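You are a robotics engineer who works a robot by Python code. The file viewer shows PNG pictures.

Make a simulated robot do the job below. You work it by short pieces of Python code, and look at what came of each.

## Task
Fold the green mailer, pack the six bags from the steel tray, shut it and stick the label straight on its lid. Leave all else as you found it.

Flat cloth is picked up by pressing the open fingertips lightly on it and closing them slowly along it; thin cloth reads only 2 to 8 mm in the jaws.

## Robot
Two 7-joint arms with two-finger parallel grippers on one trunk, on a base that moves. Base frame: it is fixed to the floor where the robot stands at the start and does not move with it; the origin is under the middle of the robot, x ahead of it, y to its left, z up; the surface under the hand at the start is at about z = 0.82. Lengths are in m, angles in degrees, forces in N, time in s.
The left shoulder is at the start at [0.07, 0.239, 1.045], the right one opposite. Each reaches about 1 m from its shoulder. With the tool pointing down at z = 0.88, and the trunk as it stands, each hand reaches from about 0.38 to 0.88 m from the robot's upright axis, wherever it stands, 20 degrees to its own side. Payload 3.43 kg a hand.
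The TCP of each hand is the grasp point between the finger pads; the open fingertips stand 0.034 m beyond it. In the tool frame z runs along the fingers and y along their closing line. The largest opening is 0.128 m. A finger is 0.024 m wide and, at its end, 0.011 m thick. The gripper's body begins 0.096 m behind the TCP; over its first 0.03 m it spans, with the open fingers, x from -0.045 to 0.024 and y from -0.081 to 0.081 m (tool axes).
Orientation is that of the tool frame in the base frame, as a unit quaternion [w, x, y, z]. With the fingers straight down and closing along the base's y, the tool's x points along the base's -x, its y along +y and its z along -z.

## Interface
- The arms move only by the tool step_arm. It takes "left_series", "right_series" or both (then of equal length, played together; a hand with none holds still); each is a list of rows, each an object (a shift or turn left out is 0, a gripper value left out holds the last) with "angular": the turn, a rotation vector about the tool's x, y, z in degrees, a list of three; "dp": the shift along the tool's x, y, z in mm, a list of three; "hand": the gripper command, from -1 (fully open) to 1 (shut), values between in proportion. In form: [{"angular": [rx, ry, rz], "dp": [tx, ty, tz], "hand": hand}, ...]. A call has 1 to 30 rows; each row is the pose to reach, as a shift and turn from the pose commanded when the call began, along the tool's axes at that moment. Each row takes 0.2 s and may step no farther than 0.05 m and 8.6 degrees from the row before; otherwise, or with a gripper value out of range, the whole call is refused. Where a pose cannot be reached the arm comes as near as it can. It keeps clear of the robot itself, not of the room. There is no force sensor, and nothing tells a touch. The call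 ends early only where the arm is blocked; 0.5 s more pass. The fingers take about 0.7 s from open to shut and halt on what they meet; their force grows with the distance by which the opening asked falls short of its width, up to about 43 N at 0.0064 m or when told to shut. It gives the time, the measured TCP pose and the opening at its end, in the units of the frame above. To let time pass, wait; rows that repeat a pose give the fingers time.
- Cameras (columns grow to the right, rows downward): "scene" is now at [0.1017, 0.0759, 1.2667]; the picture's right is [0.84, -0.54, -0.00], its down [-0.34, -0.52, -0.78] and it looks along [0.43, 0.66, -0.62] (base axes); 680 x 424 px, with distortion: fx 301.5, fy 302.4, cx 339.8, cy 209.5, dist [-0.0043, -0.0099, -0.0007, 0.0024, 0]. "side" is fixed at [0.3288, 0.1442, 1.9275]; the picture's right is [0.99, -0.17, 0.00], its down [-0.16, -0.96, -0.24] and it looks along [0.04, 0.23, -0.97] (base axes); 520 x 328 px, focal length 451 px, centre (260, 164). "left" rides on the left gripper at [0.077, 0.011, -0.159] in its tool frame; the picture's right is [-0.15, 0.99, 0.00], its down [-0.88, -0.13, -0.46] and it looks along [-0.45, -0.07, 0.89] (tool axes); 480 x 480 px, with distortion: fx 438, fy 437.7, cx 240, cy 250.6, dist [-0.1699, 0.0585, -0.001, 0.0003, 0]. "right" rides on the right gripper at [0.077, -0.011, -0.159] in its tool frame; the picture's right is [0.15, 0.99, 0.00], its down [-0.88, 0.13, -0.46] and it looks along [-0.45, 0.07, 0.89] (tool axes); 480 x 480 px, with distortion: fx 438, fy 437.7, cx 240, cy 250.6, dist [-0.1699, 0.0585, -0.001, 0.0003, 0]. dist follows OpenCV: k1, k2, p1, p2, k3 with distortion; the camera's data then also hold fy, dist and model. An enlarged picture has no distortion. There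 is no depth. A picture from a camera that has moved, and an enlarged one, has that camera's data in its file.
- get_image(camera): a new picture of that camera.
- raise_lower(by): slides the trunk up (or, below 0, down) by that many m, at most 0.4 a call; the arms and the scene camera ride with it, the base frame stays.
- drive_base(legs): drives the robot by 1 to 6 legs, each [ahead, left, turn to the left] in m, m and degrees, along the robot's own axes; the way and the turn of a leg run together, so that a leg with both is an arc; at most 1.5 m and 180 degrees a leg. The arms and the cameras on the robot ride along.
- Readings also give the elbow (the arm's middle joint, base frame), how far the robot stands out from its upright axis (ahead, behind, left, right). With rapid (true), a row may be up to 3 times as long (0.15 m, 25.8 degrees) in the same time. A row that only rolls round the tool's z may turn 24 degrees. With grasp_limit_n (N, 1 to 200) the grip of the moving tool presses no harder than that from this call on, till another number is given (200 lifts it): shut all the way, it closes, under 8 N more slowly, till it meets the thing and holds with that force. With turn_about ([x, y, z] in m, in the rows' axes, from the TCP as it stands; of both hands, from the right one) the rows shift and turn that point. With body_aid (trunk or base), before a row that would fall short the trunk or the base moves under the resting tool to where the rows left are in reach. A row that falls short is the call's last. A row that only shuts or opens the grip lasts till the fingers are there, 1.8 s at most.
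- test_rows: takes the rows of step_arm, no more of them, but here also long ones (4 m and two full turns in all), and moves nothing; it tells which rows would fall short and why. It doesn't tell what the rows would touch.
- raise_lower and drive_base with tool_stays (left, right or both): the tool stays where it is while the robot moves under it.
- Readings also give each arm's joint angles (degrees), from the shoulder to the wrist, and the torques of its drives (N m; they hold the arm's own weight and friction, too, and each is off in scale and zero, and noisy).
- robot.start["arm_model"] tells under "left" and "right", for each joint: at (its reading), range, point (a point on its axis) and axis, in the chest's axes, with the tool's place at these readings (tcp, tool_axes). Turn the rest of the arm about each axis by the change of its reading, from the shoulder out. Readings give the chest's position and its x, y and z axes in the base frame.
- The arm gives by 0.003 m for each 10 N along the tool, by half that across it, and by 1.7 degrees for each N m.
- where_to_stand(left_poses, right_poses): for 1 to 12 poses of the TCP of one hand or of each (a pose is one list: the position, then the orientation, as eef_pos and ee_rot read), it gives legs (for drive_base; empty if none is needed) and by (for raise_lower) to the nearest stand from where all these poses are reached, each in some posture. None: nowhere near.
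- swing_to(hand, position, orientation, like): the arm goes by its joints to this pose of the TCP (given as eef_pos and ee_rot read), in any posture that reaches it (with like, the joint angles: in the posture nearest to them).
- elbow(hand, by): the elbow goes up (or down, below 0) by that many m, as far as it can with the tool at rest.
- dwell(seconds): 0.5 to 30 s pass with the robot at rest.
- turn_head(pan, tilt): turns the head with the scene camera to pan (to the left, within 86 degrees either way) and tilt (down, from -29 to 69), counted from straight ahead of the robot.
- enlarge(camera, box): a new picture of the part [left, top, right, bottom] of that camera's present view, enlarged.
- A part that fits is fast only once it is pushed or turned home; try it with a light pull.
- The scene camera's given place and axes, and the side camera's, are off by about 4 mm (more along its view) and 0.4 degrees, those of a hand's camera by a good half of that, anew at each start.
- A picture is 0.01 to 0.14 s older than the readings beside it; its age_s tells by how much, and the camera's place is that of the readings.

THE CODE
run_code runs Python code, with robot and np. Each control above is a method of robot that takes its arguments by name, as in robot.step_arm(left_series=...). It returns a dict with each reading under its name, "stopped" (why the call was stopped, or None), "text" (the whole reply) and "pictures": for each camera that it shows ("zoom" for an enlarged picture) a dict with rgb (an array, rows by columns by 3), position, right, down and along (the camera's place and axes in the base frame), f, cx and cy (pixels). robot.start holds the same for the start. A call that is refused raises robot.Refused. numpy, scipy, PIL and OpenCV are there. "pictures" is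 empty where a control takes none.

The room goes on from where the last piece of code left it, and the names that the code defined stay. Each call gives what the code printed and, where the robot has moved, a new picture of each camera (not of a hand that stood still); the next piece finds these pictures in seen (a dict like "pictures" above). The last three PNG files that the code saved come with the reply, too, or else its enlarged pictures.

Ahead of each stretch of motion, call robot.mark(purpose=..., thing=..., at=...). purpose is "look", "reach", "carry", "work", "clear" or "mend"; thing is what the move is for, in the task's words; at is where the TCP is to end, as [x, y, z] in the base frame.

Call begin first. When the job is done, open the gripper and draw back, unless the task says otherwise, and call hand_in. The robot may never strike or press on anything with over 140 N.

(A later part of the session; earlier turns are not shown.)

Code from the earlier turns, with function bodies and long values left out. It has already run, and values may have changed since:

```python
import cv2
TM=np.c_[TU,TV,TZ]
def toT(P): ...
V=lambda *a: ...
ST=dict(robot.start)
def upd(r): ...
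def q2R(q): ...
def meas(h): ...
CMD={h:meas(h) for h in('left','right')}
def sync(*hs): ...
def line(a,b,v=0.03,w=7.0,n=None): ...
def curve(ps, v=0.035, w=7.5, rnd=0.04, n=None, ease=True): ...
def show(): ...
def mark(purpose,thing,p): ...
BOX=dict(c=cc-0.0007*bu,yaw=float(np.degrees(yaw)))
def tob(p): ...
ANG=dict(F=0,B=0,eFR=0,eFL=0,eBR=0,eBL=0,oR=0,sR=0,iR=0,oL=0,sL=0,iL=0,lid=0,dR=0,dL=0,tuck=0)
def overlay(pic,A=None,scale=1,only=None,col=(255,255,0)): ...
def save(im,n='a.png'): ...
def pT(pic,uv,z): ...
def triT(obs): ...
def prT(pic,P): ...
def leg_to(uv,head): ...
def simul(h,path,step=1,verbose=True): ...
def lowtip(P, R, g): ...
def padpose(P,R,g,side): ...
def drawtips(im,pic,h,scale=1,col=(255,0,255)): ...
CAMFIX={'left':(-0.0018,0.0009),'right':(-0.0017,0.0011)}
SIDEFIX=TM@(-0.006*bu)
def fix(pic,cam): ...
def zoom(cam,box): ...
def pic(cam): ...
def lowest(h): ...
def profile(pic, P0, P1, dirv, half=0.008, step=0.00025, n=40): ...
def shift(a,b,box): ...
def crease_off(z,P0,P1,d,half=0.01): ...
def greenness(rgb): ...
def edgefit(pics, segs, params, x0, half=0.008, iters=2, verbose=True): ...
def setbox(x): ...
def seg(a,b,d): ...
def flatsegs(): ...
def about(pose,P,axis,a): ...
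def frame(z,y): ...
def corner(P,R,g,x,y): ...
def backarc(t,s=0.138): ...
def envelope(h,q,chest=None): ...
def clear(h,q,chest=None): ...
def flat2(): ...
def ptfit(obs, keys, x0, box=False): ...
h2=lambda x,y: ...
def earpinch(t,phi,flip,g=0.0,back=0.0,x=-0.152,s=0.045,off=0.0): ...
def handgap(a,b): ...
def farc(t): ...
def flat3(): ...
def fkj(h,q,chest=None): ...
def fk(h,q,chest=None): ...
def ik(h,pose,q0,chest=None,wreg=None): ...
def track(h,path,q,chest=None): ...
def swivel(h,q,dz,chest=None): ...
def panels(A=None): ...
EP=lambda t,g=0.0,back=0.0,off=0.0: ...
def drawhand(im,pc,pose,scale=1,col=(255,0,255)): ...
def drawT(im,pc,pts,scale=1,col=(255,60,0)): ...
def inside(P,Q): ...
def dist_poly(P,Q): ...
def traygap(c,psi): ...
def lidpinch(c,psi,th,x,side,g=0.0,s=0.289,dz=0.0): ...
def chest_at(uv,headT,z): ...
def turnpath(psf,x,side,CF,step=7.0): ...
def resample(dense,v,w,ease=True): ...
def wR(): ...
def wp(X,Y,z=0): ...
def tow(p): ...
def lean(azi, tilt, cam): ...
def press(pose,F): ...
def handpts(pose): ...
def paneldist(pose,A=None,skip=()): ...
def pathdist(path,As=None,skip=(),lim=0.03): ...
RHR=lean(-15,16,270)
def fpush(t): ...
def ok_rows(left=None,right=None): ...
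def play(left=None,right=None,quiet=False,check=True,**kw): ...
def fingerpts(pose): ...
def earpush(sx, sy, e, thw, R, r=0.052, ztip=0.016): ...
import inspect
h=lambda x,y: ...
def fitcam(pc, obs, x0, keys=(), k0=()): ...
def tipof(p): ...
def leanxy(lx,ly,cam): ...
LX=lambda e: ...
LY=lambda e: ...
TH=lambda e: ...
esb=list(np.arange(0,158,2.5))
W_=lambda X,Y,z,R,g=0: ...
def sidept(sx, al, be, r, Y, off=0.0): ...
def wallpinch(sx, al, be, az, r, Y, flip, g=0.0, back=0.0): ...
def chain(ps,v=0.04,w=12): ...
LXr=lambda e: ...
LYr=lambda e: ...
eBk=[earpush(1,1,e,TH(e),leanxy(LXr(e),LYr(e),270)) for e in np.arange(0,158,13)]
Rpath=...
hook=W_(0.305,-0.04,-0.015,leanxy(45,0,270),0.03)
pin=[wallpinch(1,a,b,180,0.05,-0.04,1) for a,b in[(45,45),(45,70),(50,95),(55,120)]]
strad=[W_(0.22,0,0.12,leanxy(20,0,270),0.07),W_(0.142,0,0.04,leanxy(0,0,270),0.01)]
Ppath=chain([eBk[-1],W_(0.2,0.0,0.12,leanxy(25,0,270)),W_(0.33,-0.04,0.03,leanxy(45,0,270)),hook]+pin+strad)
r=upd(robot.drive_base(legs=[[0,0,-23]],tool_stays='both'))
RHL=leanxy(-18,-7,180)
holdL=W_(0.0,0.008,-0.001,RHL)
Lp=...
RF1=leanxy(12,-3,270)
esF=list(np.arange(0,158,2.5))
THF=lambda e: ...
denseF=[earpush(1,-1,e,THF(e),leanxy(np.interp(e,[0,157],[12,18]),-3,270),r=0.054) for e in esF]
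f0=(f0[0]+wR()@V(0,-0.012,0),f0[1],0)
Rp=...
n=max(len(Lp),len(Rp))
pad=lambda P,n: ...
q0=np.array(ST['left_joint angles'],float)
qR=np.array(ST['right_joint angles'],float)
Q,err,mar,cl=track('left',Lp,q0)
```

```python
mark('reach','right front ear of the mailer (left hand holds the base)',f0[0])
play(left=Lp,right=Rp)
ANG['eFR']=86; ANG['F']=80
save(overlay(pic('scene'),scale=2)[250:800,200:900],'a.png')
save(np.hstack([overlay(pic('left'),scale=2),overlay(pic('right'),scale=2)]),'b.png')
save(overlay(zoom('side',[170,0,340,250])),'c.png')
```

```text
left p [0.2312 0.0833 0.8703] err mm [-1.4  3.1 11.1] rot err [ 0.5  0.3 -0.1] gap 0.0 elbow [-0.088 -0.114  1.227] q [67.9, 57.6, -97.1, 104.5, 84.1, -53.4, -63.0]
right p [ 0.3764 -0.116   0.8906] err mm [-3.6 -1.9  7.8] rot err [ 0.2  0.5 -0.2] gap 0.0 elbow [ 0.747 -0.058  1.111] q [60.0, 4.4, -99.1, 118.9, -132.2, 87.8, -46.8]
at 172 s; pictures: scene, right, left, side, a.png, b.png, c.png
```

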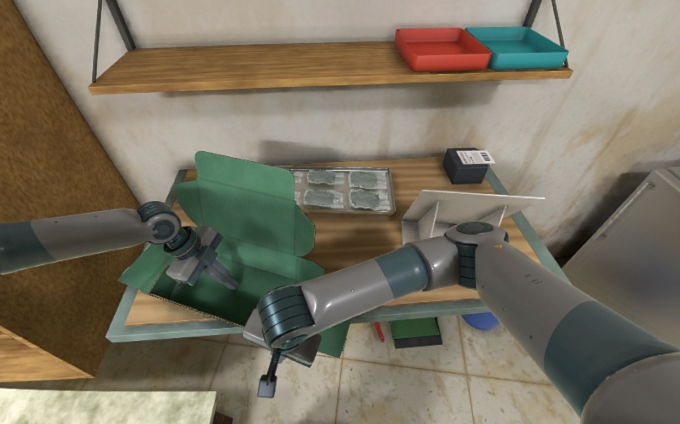

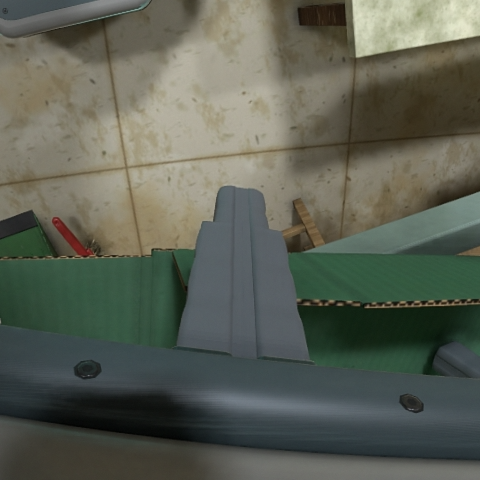

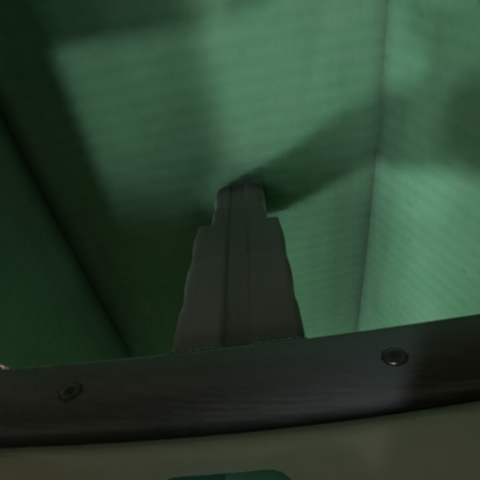

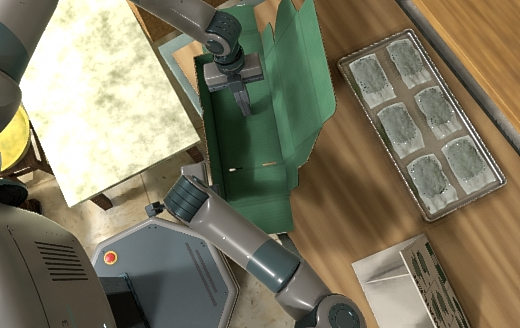

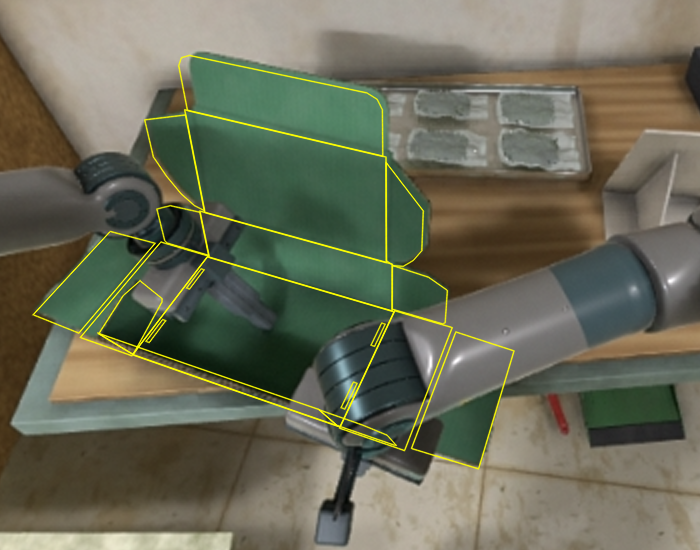

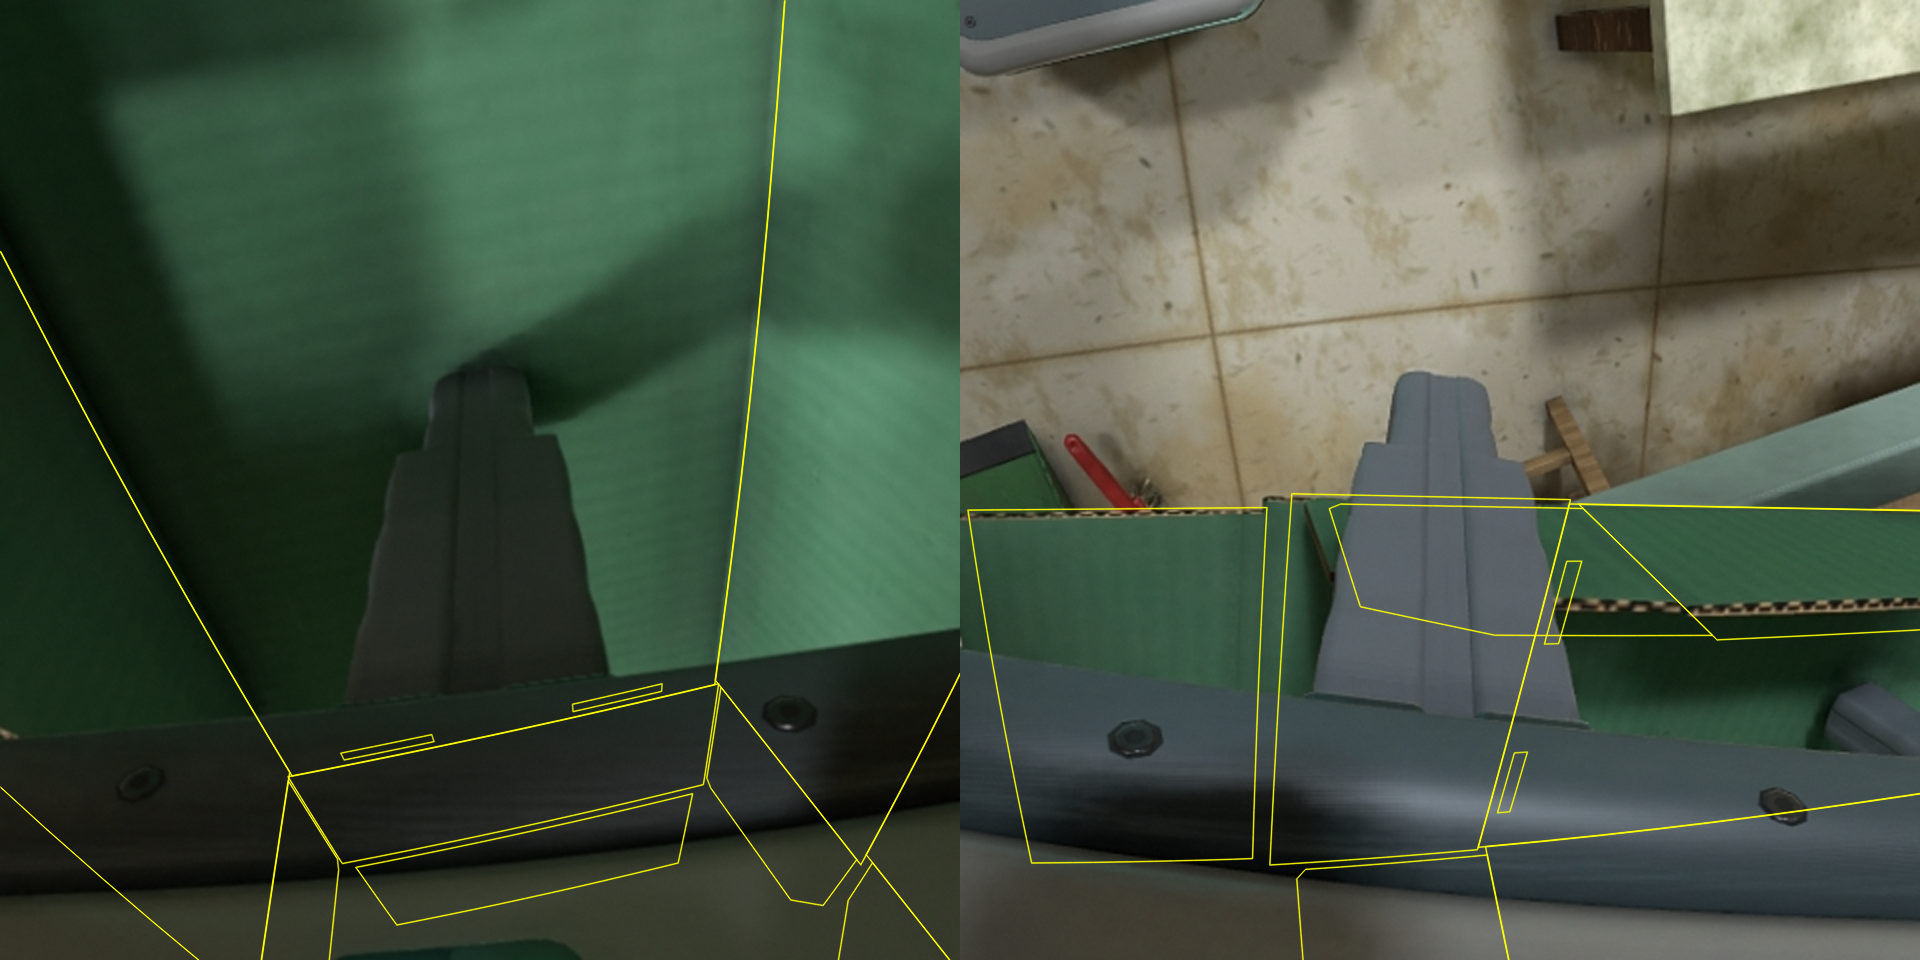

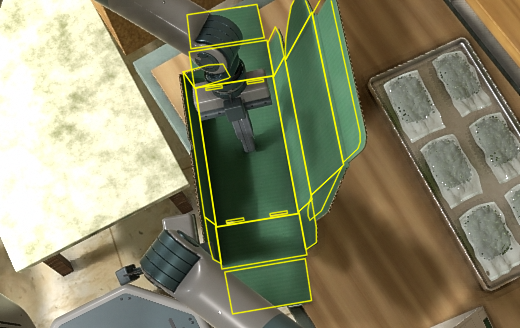

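```python
sync('right'); CMD['left']=(CMD['left'][0]+V(0.0003,0.0029,-0.0004),CMD['left'][1],0)
z1=zoom('side',[190,20,270,100]); z2=zoom('scene',[120,230,220,320])
save(np.vstack([np.hstack([z1['rgb'],overlay(z1)])]),'a.png'); save(np.hstack([z2['rgb'],overlay(z2)]),'b.png')
z3=zoom('scene',[170,130,350,290]); save(overlay(z3,scale=2),'c.png')
```

```text
at 172 s; pictures: a.png, b.png, c.png
```

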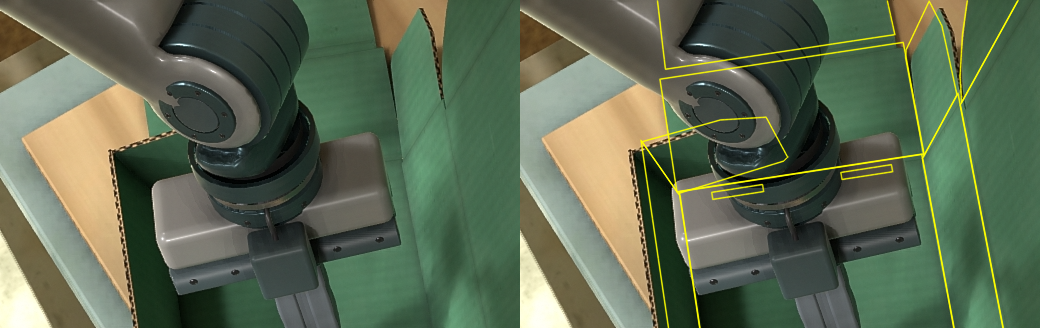

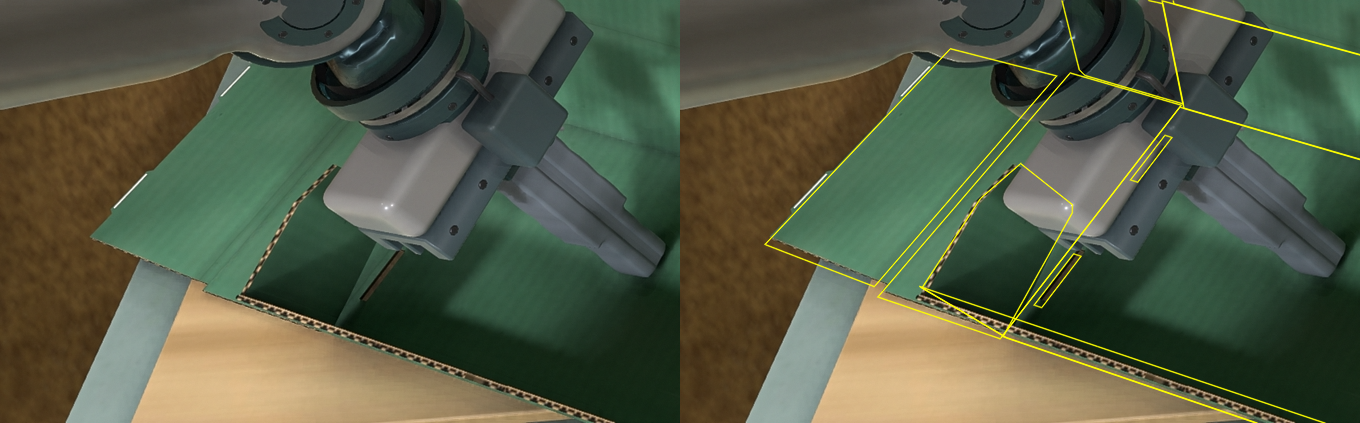

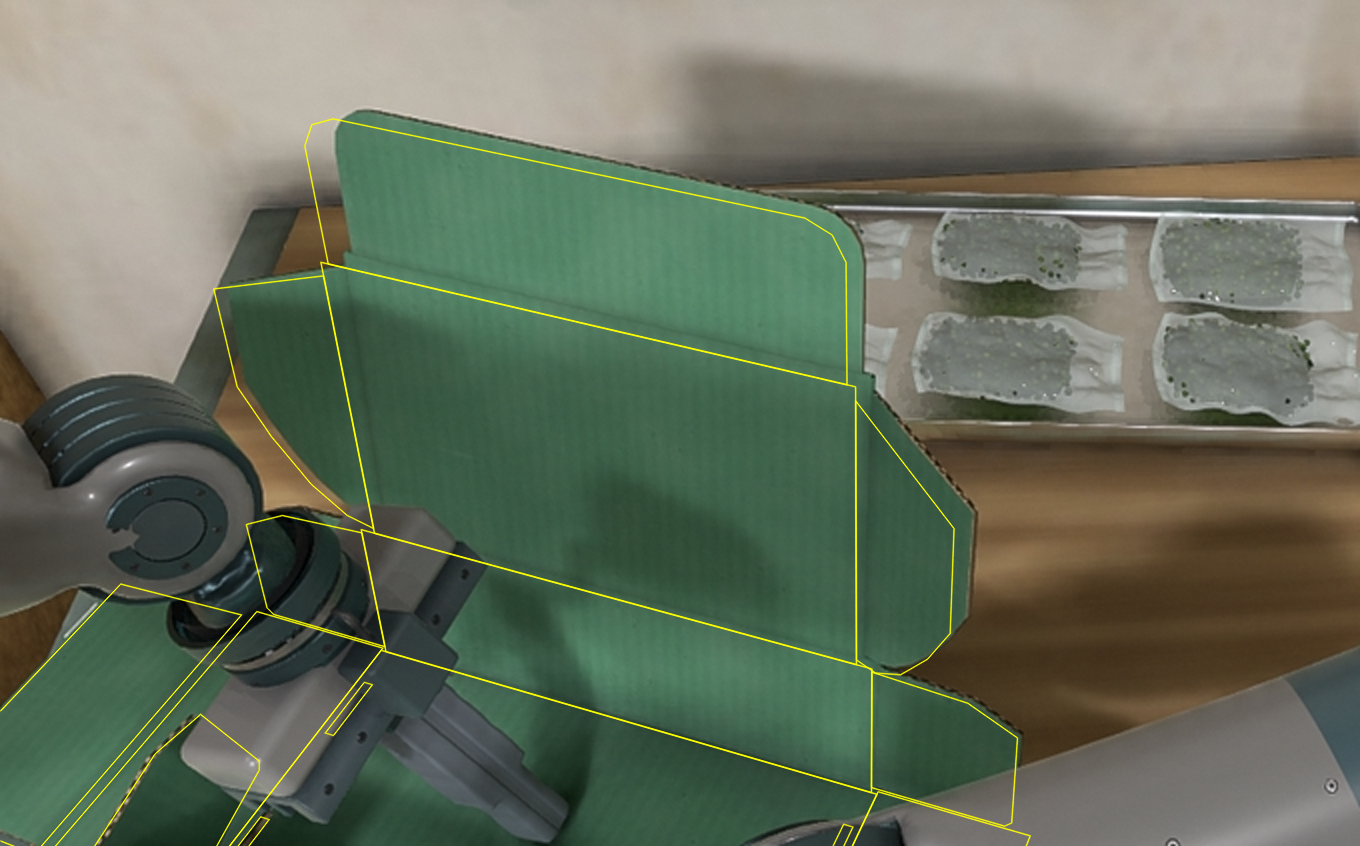

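```python
ANG['F']=75; ANG['B']=72; ANG['eFR']=85
THF=lambda e:np.interp(e,[0,40,80,120,157],[86,86,82,77,75])
denseF=[earpush(1,-1,e,THF(e),leanxy(np.interp(e,[0,157],[12,18]),np.interp(e,[0,80,157],[-3,-2,4]),270),r=0.054) for e in esF]
path=resample(line(CMD['right'],denseF[0],n=10)+denseF[1:],0.015,7)
print(len(path),pathdist(denseF[::3],[dict(F=THF(e),eFL=e) for e in esF[::3]],skip=('eFL',)))
mark('work','right front ear of the mailer',denseF[-1][0])
play(right=path)
ANG['eFL']=157
save(overlay(pic('scene'),scale=2)[250:800,200:900],'a.png')
save(overlay(pic('right'),scale=2),'b.png')
```

```text
13 {'base': (0.012, 21), 'F': (0.022, 21), 'oL': (0.013, 13), 'iL': (0.027, 2)}
left p [0.2312 0.0833 0.8703] err mm [-1.7  0.2 11.5] rot err [ 0.5  0.3 -0.1] gap 0.0 elbow [-0.088 -0.114  1.227] q [67.9, 57.6, -97.1, 104.6, 84.1, -53.3, -63.0]
right p [ 0.3217 -0.0104  0.8851] err mm [1.3 1.8 1.2] rot err [-0.4  0.3 -0.4] gap 0.0 elbow [ 0.735 -0.05   1.121] q [61.4, 2.9, -92.5, 98.3, -122.4, 72.0, -65.4]
at 176 s; pictures: scene, right, side, a.png, b.png
```

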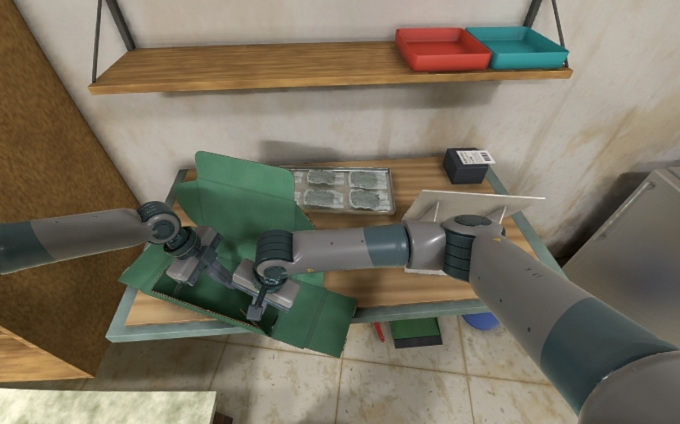

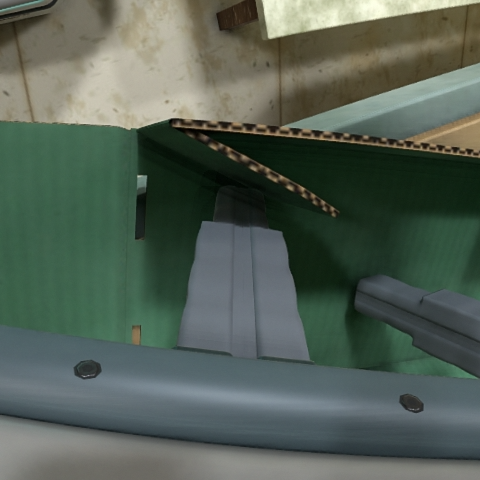

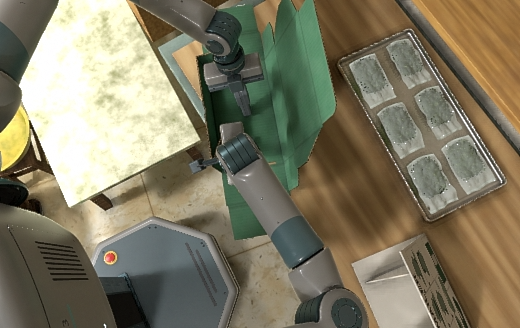

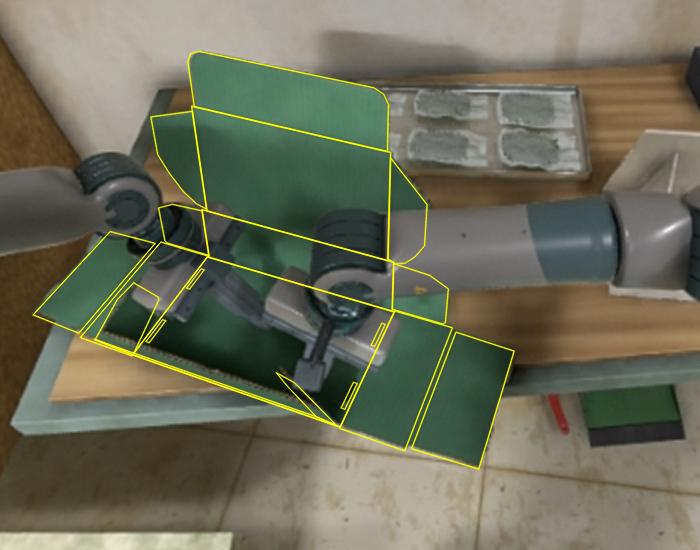

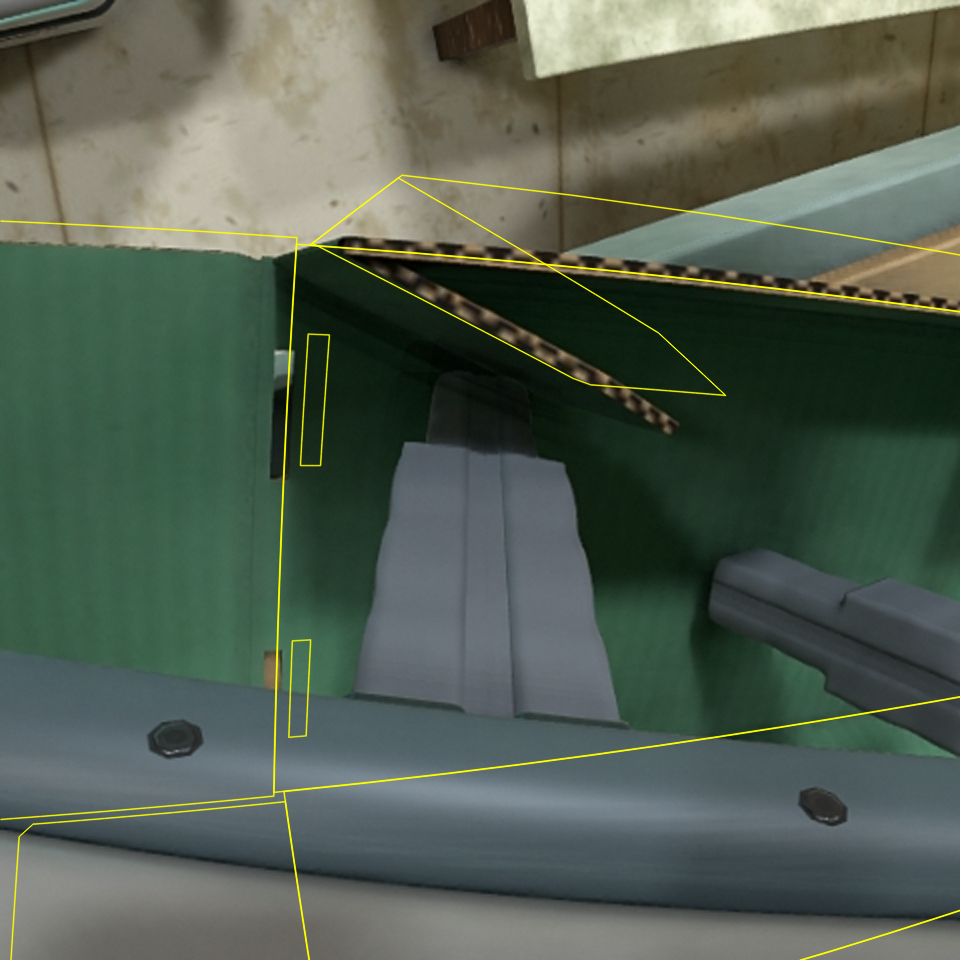

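```python
pr=pic('right'); im=overlay(pr,scale=2,only=['base','slotL1','slotL-1'])
drawtips(im,pr,'left',2); drawtips(im,pr,'right',2,(0,255,255)); save(im,'b.png')
zs=zoom('side',[190,90,310,250]); im=overlay(zs,scale=2); drawtips(im,zs,'left',2); save(im,'c.png')
zc=zoom('scene',[220,260,370,370]); im=overlay(zc,scale=2); drawtips(im,zc,'left',2);drawtips(im,zc,'right',2); save(im,'a.png')
print(CAMFIX,SIDEFIX)
```

```text
{'left': (-0.0018, 0.0009), 'right': (-0.0017, 0.0011)} [-0.003   0.0052  0.    ]
at 176 s; pictures: b.png, c.png, a.png
```

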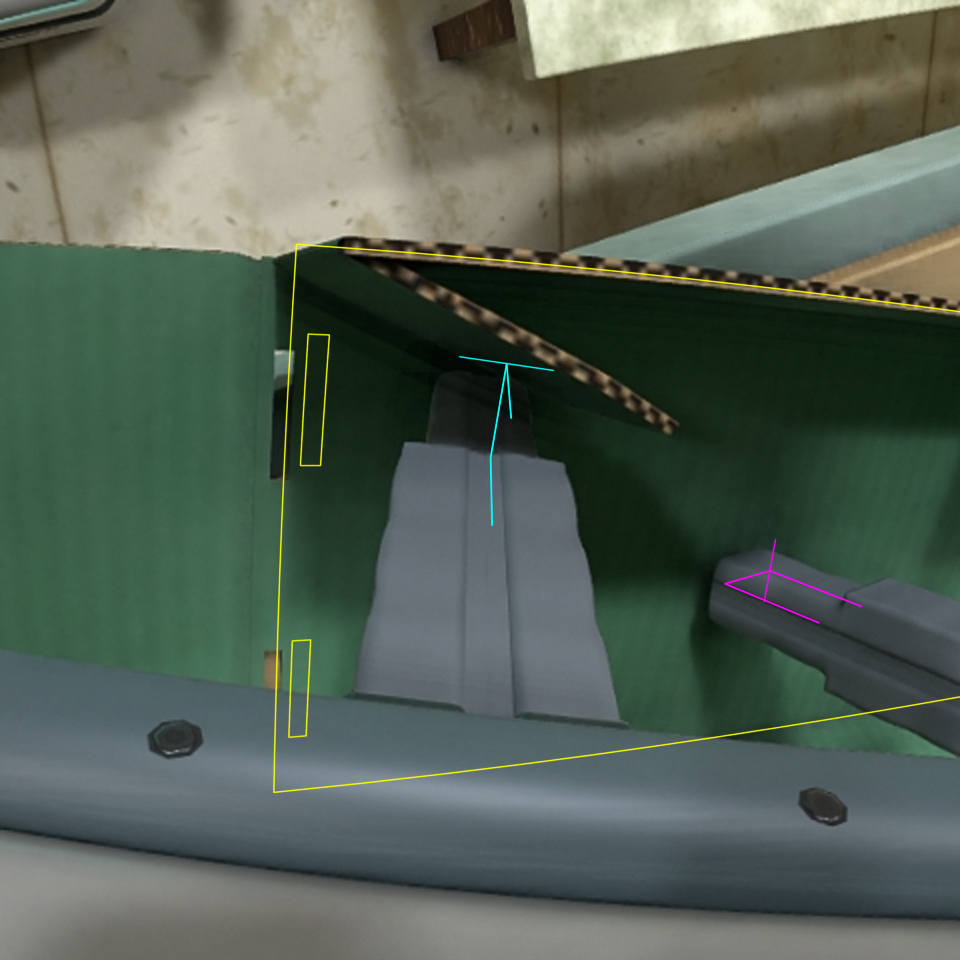

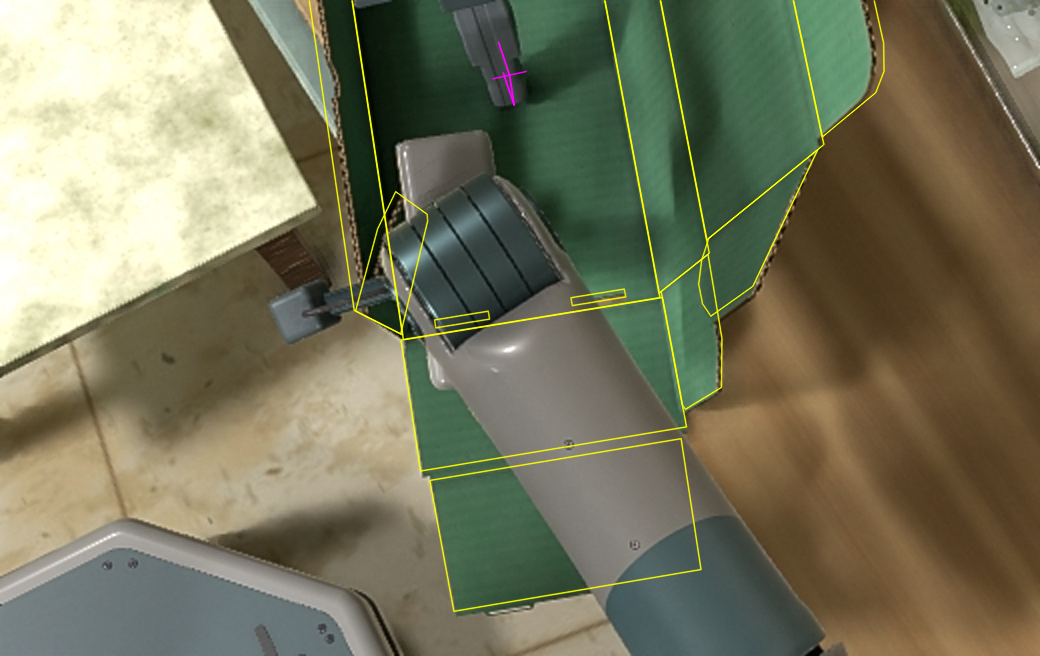

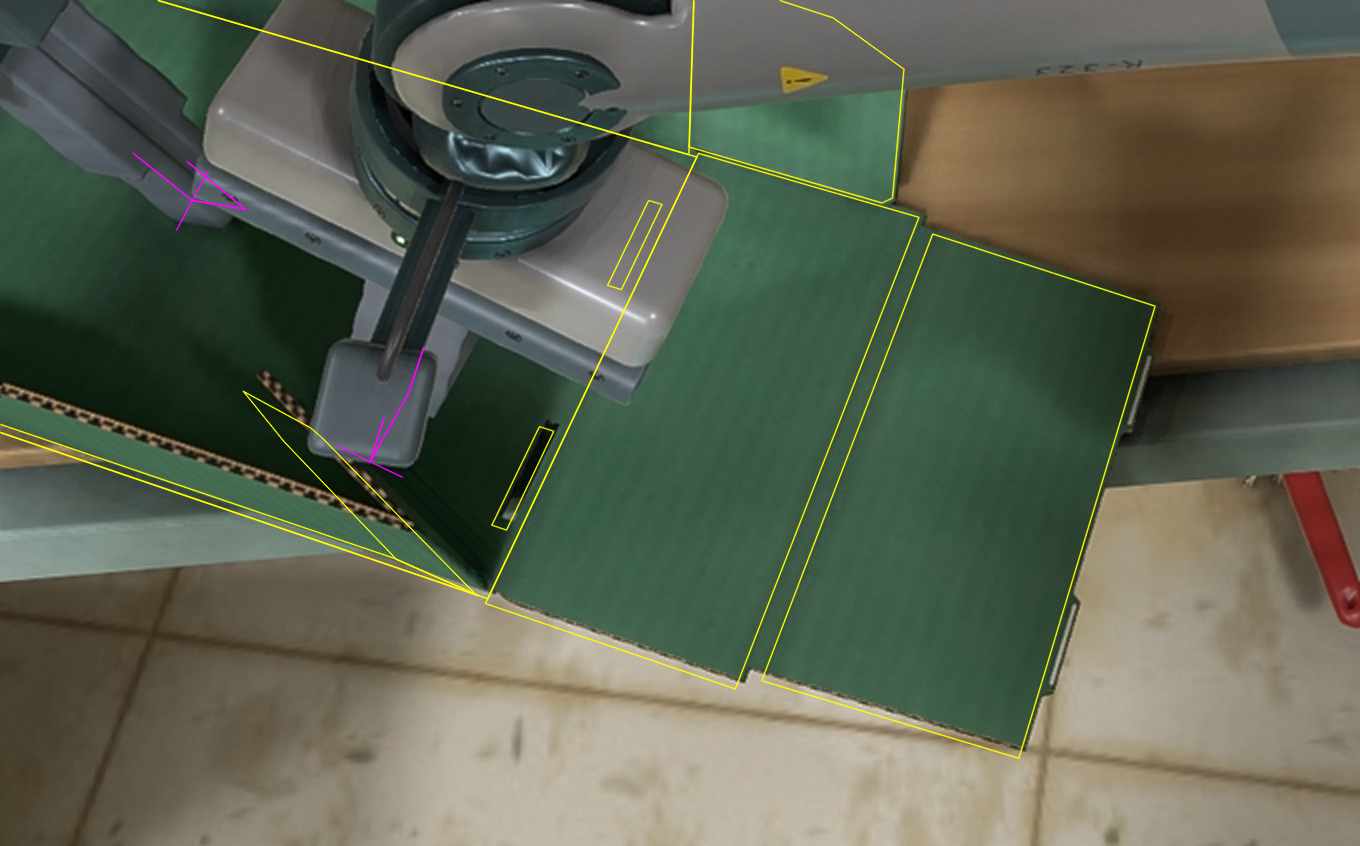

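```python
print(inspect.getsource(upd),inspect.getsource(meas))
ims=[]
for cam in('left','right'):
    old=meas(cam)
    r=robot.get_image(camera=cam); upd(r); m=meas(cam); raw=r['pictures'][cam]
    print(cam,'reading moved by',((m[0]-old[0])*1000).round(1),'cam in tool',(m[1].T@(toT(raw['position'])-m[0])).round(4),[(m[1].T@(TM.T@raw[k])).round(3) for k in('right','down','along')])
    z=robot.enlarge(camera=cam,box=[180,160,300,280])['pictures']['zoom']
    im=cv2.resize(z['rgb'],None,fx=1.5,fy=1.5); drawtips(im,z,cam,1.5,(255,255,0)); drawtips(im,fix(z,cam),cam,1.5); ims.append(im)
save(np.hstack(ims),'a.png'); show()
```

```text
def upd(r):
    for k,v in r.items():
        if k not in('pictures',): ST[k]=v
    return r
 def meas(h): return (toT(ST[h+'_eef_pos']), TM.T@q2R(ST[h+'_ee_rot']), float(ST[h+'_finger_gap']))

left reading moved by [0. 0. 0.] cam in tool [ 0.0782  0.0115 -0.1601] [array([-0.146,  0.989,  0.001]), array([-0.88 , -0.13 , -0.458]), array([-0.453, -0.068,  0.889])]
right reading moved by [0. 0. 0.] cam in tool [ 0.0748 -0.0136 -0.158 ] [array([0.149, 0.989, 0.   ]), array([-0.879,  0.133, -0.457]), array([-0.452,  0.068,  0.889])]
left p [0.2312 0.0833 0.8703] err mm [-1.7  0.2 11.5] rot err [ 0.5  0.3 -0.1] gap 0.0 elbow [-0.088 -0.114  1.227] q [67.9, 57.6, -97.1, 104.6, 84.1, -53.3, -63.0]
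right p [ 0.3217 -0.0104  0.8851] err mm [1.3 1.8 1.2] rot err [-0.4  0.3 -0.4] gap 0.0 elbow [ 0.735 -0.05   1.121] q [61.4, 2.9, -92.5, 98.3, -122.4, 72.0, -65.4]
at 176 s; pictures: a.png
```

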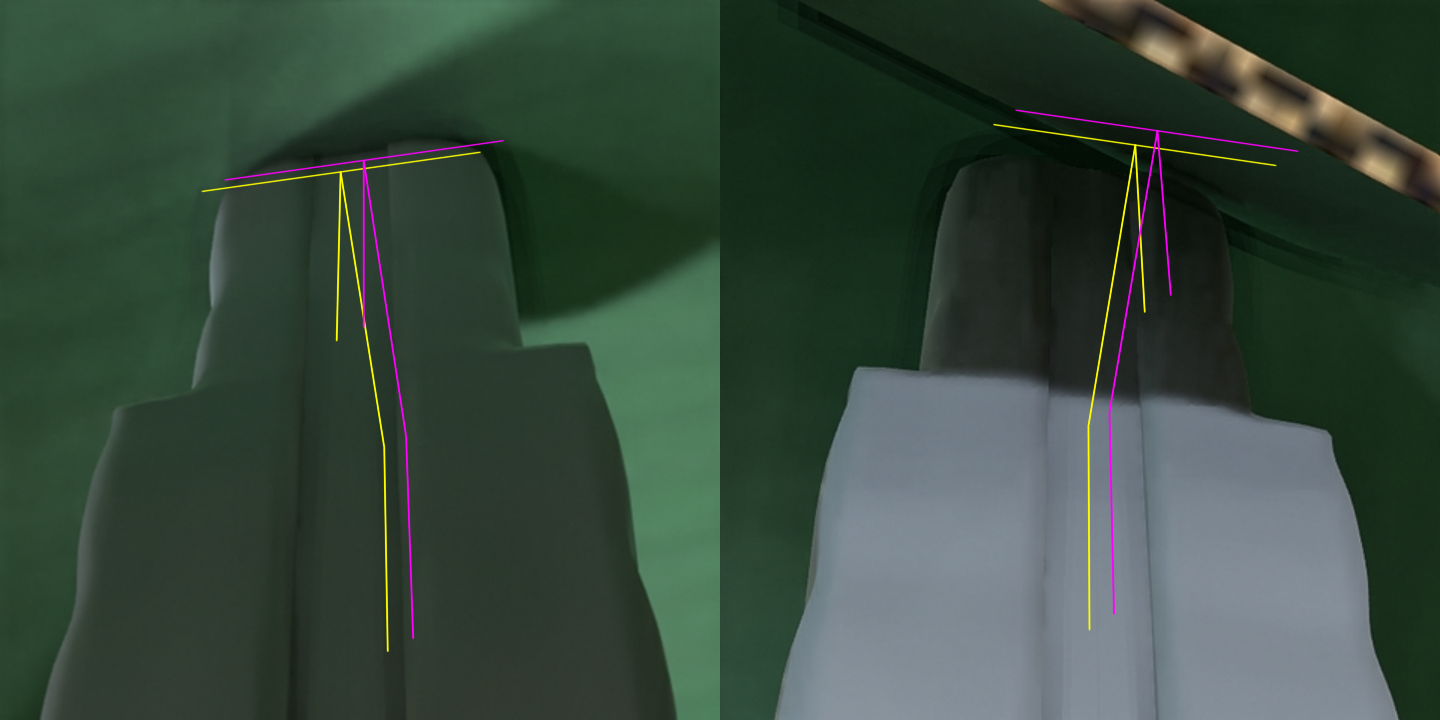

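```python
S=robot.start
for cam in('left','right'):
    p=np.array(S[cam+'_eef_pos']); R=q2R(S[cam+'_ee_rot']); raw=S['pictures'][cam]
    print(cam,(R.T@(raw['position']-p)).round(4),[(R.T@raw[k]).round(3) for k in('right','down','along')])
for cam in('left','right'):
    r=robot.get_image(camera=cam); raw=r['pictures'][cam]
    P,Rf,_=fkj(cam,ST[cam+'_joint angles']); print(cam,'fk-meas',((P[7]-meas(cam)[0])*1000).round(1), raw['position'], r[cam+'_eef_pos'], r[cam+'_ee_rot'])
for nm in('pl','pr'): print(nm,globals()[nm]['position'])
print(r['text'][:1500])
```

```text
left [ 0.078   0.0119 -0.1602] [array([-0.146,  0.989,  0.001]), array([-0.881, -0.13 , -0.455]), array([-0.45 , -0.067,  0.89 ])]
right [ 0.0762 -0.0112 -0.1587] [array([ 0.148,  0.989, -0.001]), array([-0.88 ,  0.131, -0.456]), array([-0.451,  0.068,  0.89 ])]
Traceback (most recent call last):
  File "code98", line 7, in <module>
    P,Rf,_=fkj(cam,ST[cam+'_joint angles']); print(cam,'fk-meas',((P[7]-meas(cam)[0])*1000).round(1), raw['position'], r[cam+'_eef_pos'], r[cam+'_ee_rot'])
                                                                                                                       ~^^^^^^^^^^^^^^^^
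KeyError: 'left_eef_pos'
at 176 s; pictures: none, as the robot has not moved
```

```python
upd(robot.dwell(seconds=0.5)); show()
for cam in('left','right'):
    m=meas(cam); raw=robot.get_image(camera=cam)['pictures'][cam]
    print(cam,'cam in tool',(m[1].T@(toT(raw['position'])-m[0])).round(4),toT(raw['position']))
print(toT(pr['position']+0.0017*pr['right']-0.0011*pr['down']))
```

```text
left p [0.2313 0.0834 0.8703] err mm [-1.7  0.3 11.5] rot err [ 0.5  0.3 -0.1] gap 0.0 elbow [-0.088 -0.114  1.227] q [67.9, 57.6, -97.1, 104.6, 84.1, -53.3, -63.0]
right p [ 0.323  -0.01    0.8844] err mm [2.6 2.2 0.5] rot err [-0.4  0.3 -0.4] gap 0.0 elbow [ 0.735 -0.05   1.121] q [61.4, 2.9, -92.5, 98.4, -122.4, 72.0, -65.4]
left cam in tool [ 0.0782  0.0114 -0.1602] [0.1154 0.1252 0.9996]
right cam in tool [ 0.0755 -0.0126 -0.1584] [ 0.3547 -0.0929  1.0363]
[ 0.3544 -0.0931  1.0363]
at 177 s; pictures: scene, side
```

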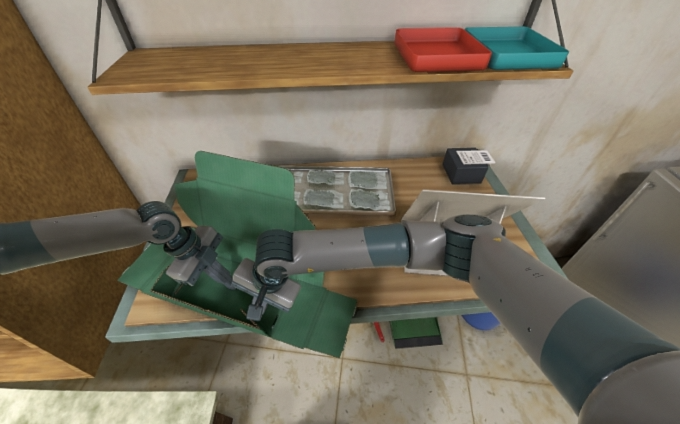

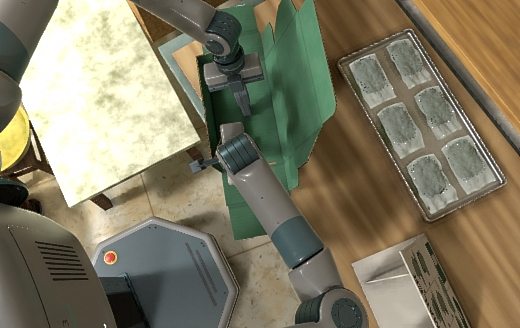

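```python
CAMFIX['right']=(0.0015,0.0); CAMFIX['left']=(-0.0013,0.0011)
CMD['right']=(CMD['right'][0]+V(0.0024,0.002,0.0007),CMD['right'][1],0)
old=[BOX['c'][0],BOX['c'][1],BOX['yaw']]
pr=pic('right')
for uv in[(274,351),(294,351),(270,478),(290,478),(264,652),(282,652),(10,241),(230,254)]: print(uv,tow(pT(pr,h(*uv),0.8335)).round(4))
zc=zoom('scene',[220,260,370,370]); zs=zoom('side',[190,150,310,250]); zl=zoom('scene',[110,240,220,330]); zs2=zoom('side',[180,0,300,80])
for nm,pp in[('scene',[zc,zl]),('side',[zs,zs2])]:
    x=edgefit(pp,flat3,setbox,old); setbox(old); print(nm,tow(V(x[0],x[1],0.835)).round(4),x[2]-old[2])
```

```text
(274, 351) [[ 0.1457 -0.0547 -0.0015]]
(294, 351) [[ 0.141  -0.0548 -0.0015]]
(270, 478) [[ 0.1453 -0.0224 -0.0015]]
(290, 478) [[ 0.1403 -0.0224 -0.0015]]
(264, 652) [[ 0.1455  0.0289 -0.0015]]
(282, 652) [[ 0.1405  0.0293 -0.0015]]
(10, 241) [[ 0.2033 -0.0772 -0.0015]]
(230, 254) [[ 0.1566 -0.0767 -0.0015]]
fit [  0.24     0.0759 156.6629] 5 res mm [-1.1 -0.  -1.1  0.7  0.7]
scene [-0.0002  0.0036  0.    ] -0.23711866526505787
fit [  0.2425   0.0714 157.0651] 3 res mm [-0. -0.  0.]
side [0.0038 0.0005 0.    ] 0.1650965309541732
at 177 s; pictures: 273_zoom.png, 274_zoom.png, 275_zoom.png
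```

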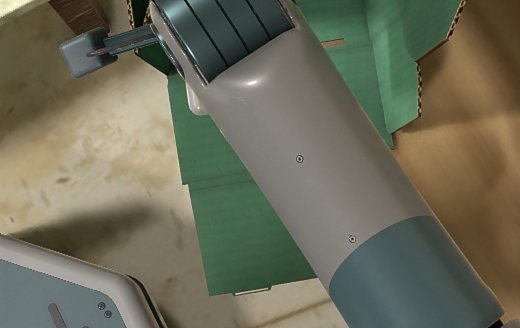

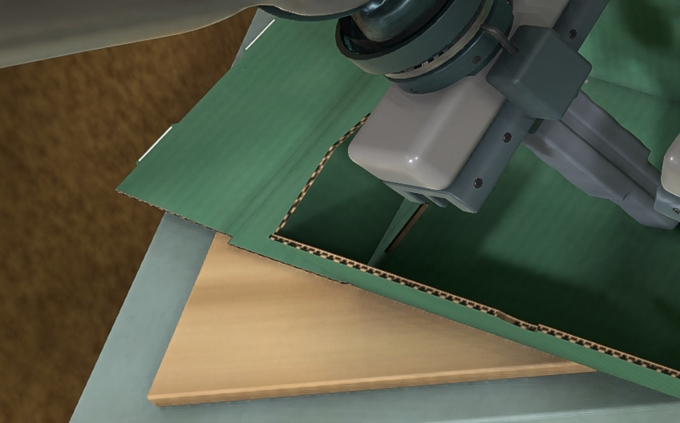

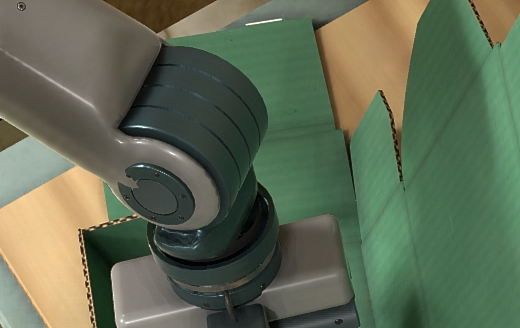

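```python
c=wp(0.0035,0.003,0); setbox([c[0],c[1],156.9])
ANG['eFL']=86; ANG['F']=76; ANG['B']=72
for e,Bs in[(0,(72,92)),(20,(72,92)),(40,(72,90)),(60,(72,88)),(80,(70,85)),(100,(68,82)),(120,(66,80)),(140,(66,78)),(157,(66,78))]:
    best=[]
    for lx in(50,42,34,26,18):
        for ly in(-20,-10,0,10):
            R=leanxy(lx,ly,270); c=9
            for B in Bs:
                p=earpush(1,1,e,B,R)
                d=paneldist(p,dict(B=B,eBL=e),skip=('eBL','base','oL','iL'))
                c=min(c,min(d.values()))
            c=min(c,handgap(p,holdL))
            best.append((round(c,3),lx,ly))
    print(e,[b for b in sorted(best,reverse=True)[:14]])
```

```text
0 [(0.046, 50, 10), (0.045, 50, 0), (0.045, 50, -10), (0.042, 50, -20), (0.03, 42, 10), (0.027, 42, 0), (0.026, 42, -10), (0.022, 42, -20), (0.013, 34, 10), (0.006, 34, -10), (0.005, 34, 0), (0.002, 26, 10), (0.001, 34, -20), (0.0, 18, 10)]
20 [(0.048, 50, 0), (0.048, 50, -10), (0.048, 50, -20), (0.046, 50, 10), (0.031, 42, 10), (0.031, 42, 0), (0.029, 42, -20), (0.028, 42, -10), (0.011, 34, 10), (0.011, 34, 0), (0.009, 34, -10), (0.009, 34, -20), (0.003, 26, 10), (0.003, 26, 0)]
40 [(0.046, 50, -20), (0.045, 50, -10), (0.044, 50, 0), (0.042, 50, 10), (0.029, 42, -20), (0.026, 42, -10), (0.025, 42, 10), (0.025, 42, 0), (0.012, 34, -20), (0.008, 34, -10), (0.006, 26, -20), (0.005, 34, 10), (0.005, 34, 0), (0.002, 26, 0)]
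60 [(0.044, 50, -20), (0.036, 50, -10), (0.036, 42, -20), (0.033, 50, 0), (0.031, 50, 10), (0.031, 34, -20), (0.028, 26, -20), (0.017, 42, -10), (0.015, 18, -20), (0.014, 42, 0), (0.011, 42, 10), (0.007, 34, -10), (0.005, 26, -10), (0.004, 34, 0)]
80 [(0.028, 50, -10), (0.028, 50, -20), (0.028, 42, -20), (0.027, 34, -20), (0.027, 26, -20), (0.026, 42, -10), (0.024, 18, -20), (0.023, 34, -10), (0.015, 50, 0), (0.013, 50, 10), (0.011, 26, -10), (0.003, 18, -10), (0.001, 42, 0), (0.001, 34, 0)]
100 [(0.023, 50, -10), (0.023, 42, -10), (0.019, 50, -20), (0.019, 34, -10), (0.018, 42, -20), (0.017, 34, -20), (0.017, 18, -10), (0.016, 26, -20), (0.014, 18, -20), (0.013, 26, -10), (0.011, 50, 0), (0.011, 42, 0), (0.011, 34, 0), (0.006, 50, 10)]
120 [(0.024, 50, -10), (0.024, 42, -10), (0.022, 26, -10), (0.018, 50, -20), (0.017, 42, -20), (0.017, 34, -10), (0.017, 18, -10), (0.016, 42, 0), (0.016, 34, -20), (0.015, 26, -20), (0.015, 18, -20), (0.014, 50, 0), (-0.0, 34, 0), (-0.0, 26, 0)]
140 [(0.024, 50, -10), (0.024, 50, -20), (0.023, 34, -20), (0.022, 42, -20), (0.022, 18, -10), (0.022, 18, -20), (0.021, 26, -20), (0.019, 34, -10), (0.014, 42, -10), (0.014, 26, -10), (0.012, 50, 0), (0.004, 42, 0), (0.003, 18, 0), (0.002, 26, 0)]
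157 [(0.02, 18, -20), (0.019, 18, -10), (0.018, 26, -20), (0.016, 50, -20), (0.016, 42, -20), (0.016, 34, -20), (0.01, 50, -10), (0.007, 34, -10), (0.007, 26, -10), (0.004, 42, -10), (0.001, 50, 0), (0.001, 42, 0), (-0.0, 18, 0), (-0.003, 50, 10)]
at 177 s; pictures: none, as the robot has not moved
```

```python
LXr=lambda e:np.interp(e,[0,40,80,120,157],[42,42,34,26,18]); LYr=lambda e:np.interp(e,[0,40,80,120,157],[3,-8,-14,-13,-16])
THB=lambda e:np.interp(e,[0,15,40,80,120,157],[82,86,86,80,75,74])
denseB=[earpush(1,1,e,THB(e),leanxy(LXr(e),LYr(e),270),r=0.05) for e in esb]
Rb0=leanxy(42,3,270)
b0=earpush(1,1,0,72,Rb0,r=0.05); b0=(b0[0]+wR()@V(0,0.012,0),b0[1],0)
way=[CMD['right'],W_(0.122,0.004,0.018,leanxy(22,0,270)),W_(0.152,0.022,0.016,leanxy(30,-2,270)),W_(0.246,0.040,0.014,leanxy(42,0,270)),W_(0.246,0.120,0.010,Rb0),b0]
path=curve(way,v=0.032,w=7,rnd=[0.02,0.02,0.03,0.025])
dd=curve(way,v=0.008,w=7,rnd=[0.02,0.02,0.03,0.025])
print(len(path),tipof(b0),pathdist(dd[8:]))
qR=np.array(ST['right_joint angles'],float)
Q,err,mar,cl=track('right',path+denseB[::4],qR); print(err,mar.round(),cl,Q[len(path)-1].round(),Q[-1].round())
print(pathdist(denseB[::3],[dict(B=THB(e),eBL=e) for e in esb[::3]],skip=('eBL',)),min(handgap(p,CMD['left']) for p in denseB))
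assert err<0.01 and min(cl.values())>0.04 and min(v[0] for v in pathdist(dd[10:]).values())>0.004
mark('reach','right back ear of the mailer',b0[0])
play(right=path)
save(overlay(pic('scene'),scale=2)[250:800,200:900],'a.png')
save(overlay(pic('right'),scale=2),'b.png')
save(overlay(zoom('side',[190,90,350,250]),scale=2),'c.png')
```

```text
11 [0.192  0.1216 0.012 ] {'base': (0.017, 1), 'eFL': (0.006, 0), 'eBL': (0.013, 31), 'dL': (0.028, 32), 'oL': (0.015, 13), 'iL': (0.012, 21)}
0.00034799413440960553 [107.  28.  51.  28.  10.  37.  79.] {'unit': 0.512, 'shelf': 0.272, 'wall': 0.465, 'bench': 0.415, 'stand': 0.065} [  63.   29.  -96.   97. -112.   33.  -93.] [  60.    5.  -92.   99. -142.   78.  -66.]
{'base': (0.008, 15), 'eFL': (0.024, 15), 'B': (0.019, 21), 'dL': (0.016, 7), 'oL': (0.007, 9), 'iL': (0.028, 3)} 0.06836927294633356
left p [0.2314 0.0833 0.8703] err mm [-1.6  0.3 11.5] rot err [ 0.5  0.3 -0.1] gap 0.0 elbow [-0.088 -0.114  1.227] q [67.8, 57.7, -97.1, 104.6, 84.1, -53.3, -63.1]
right p [0.4882 0.1023 0.8712] err mm [-0.9 -0.7 -1. ] rot err [ 0.1  0.4 -0.3] gap 0.0 elbow [ 0.926 -0.106  1.14 ] q [61.3, 29.6, -93.7, 97.5, -112.6, 33.9, -93.0]
at 180 s; pictures: scene, right, side, a.png, b.png, c.png
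```

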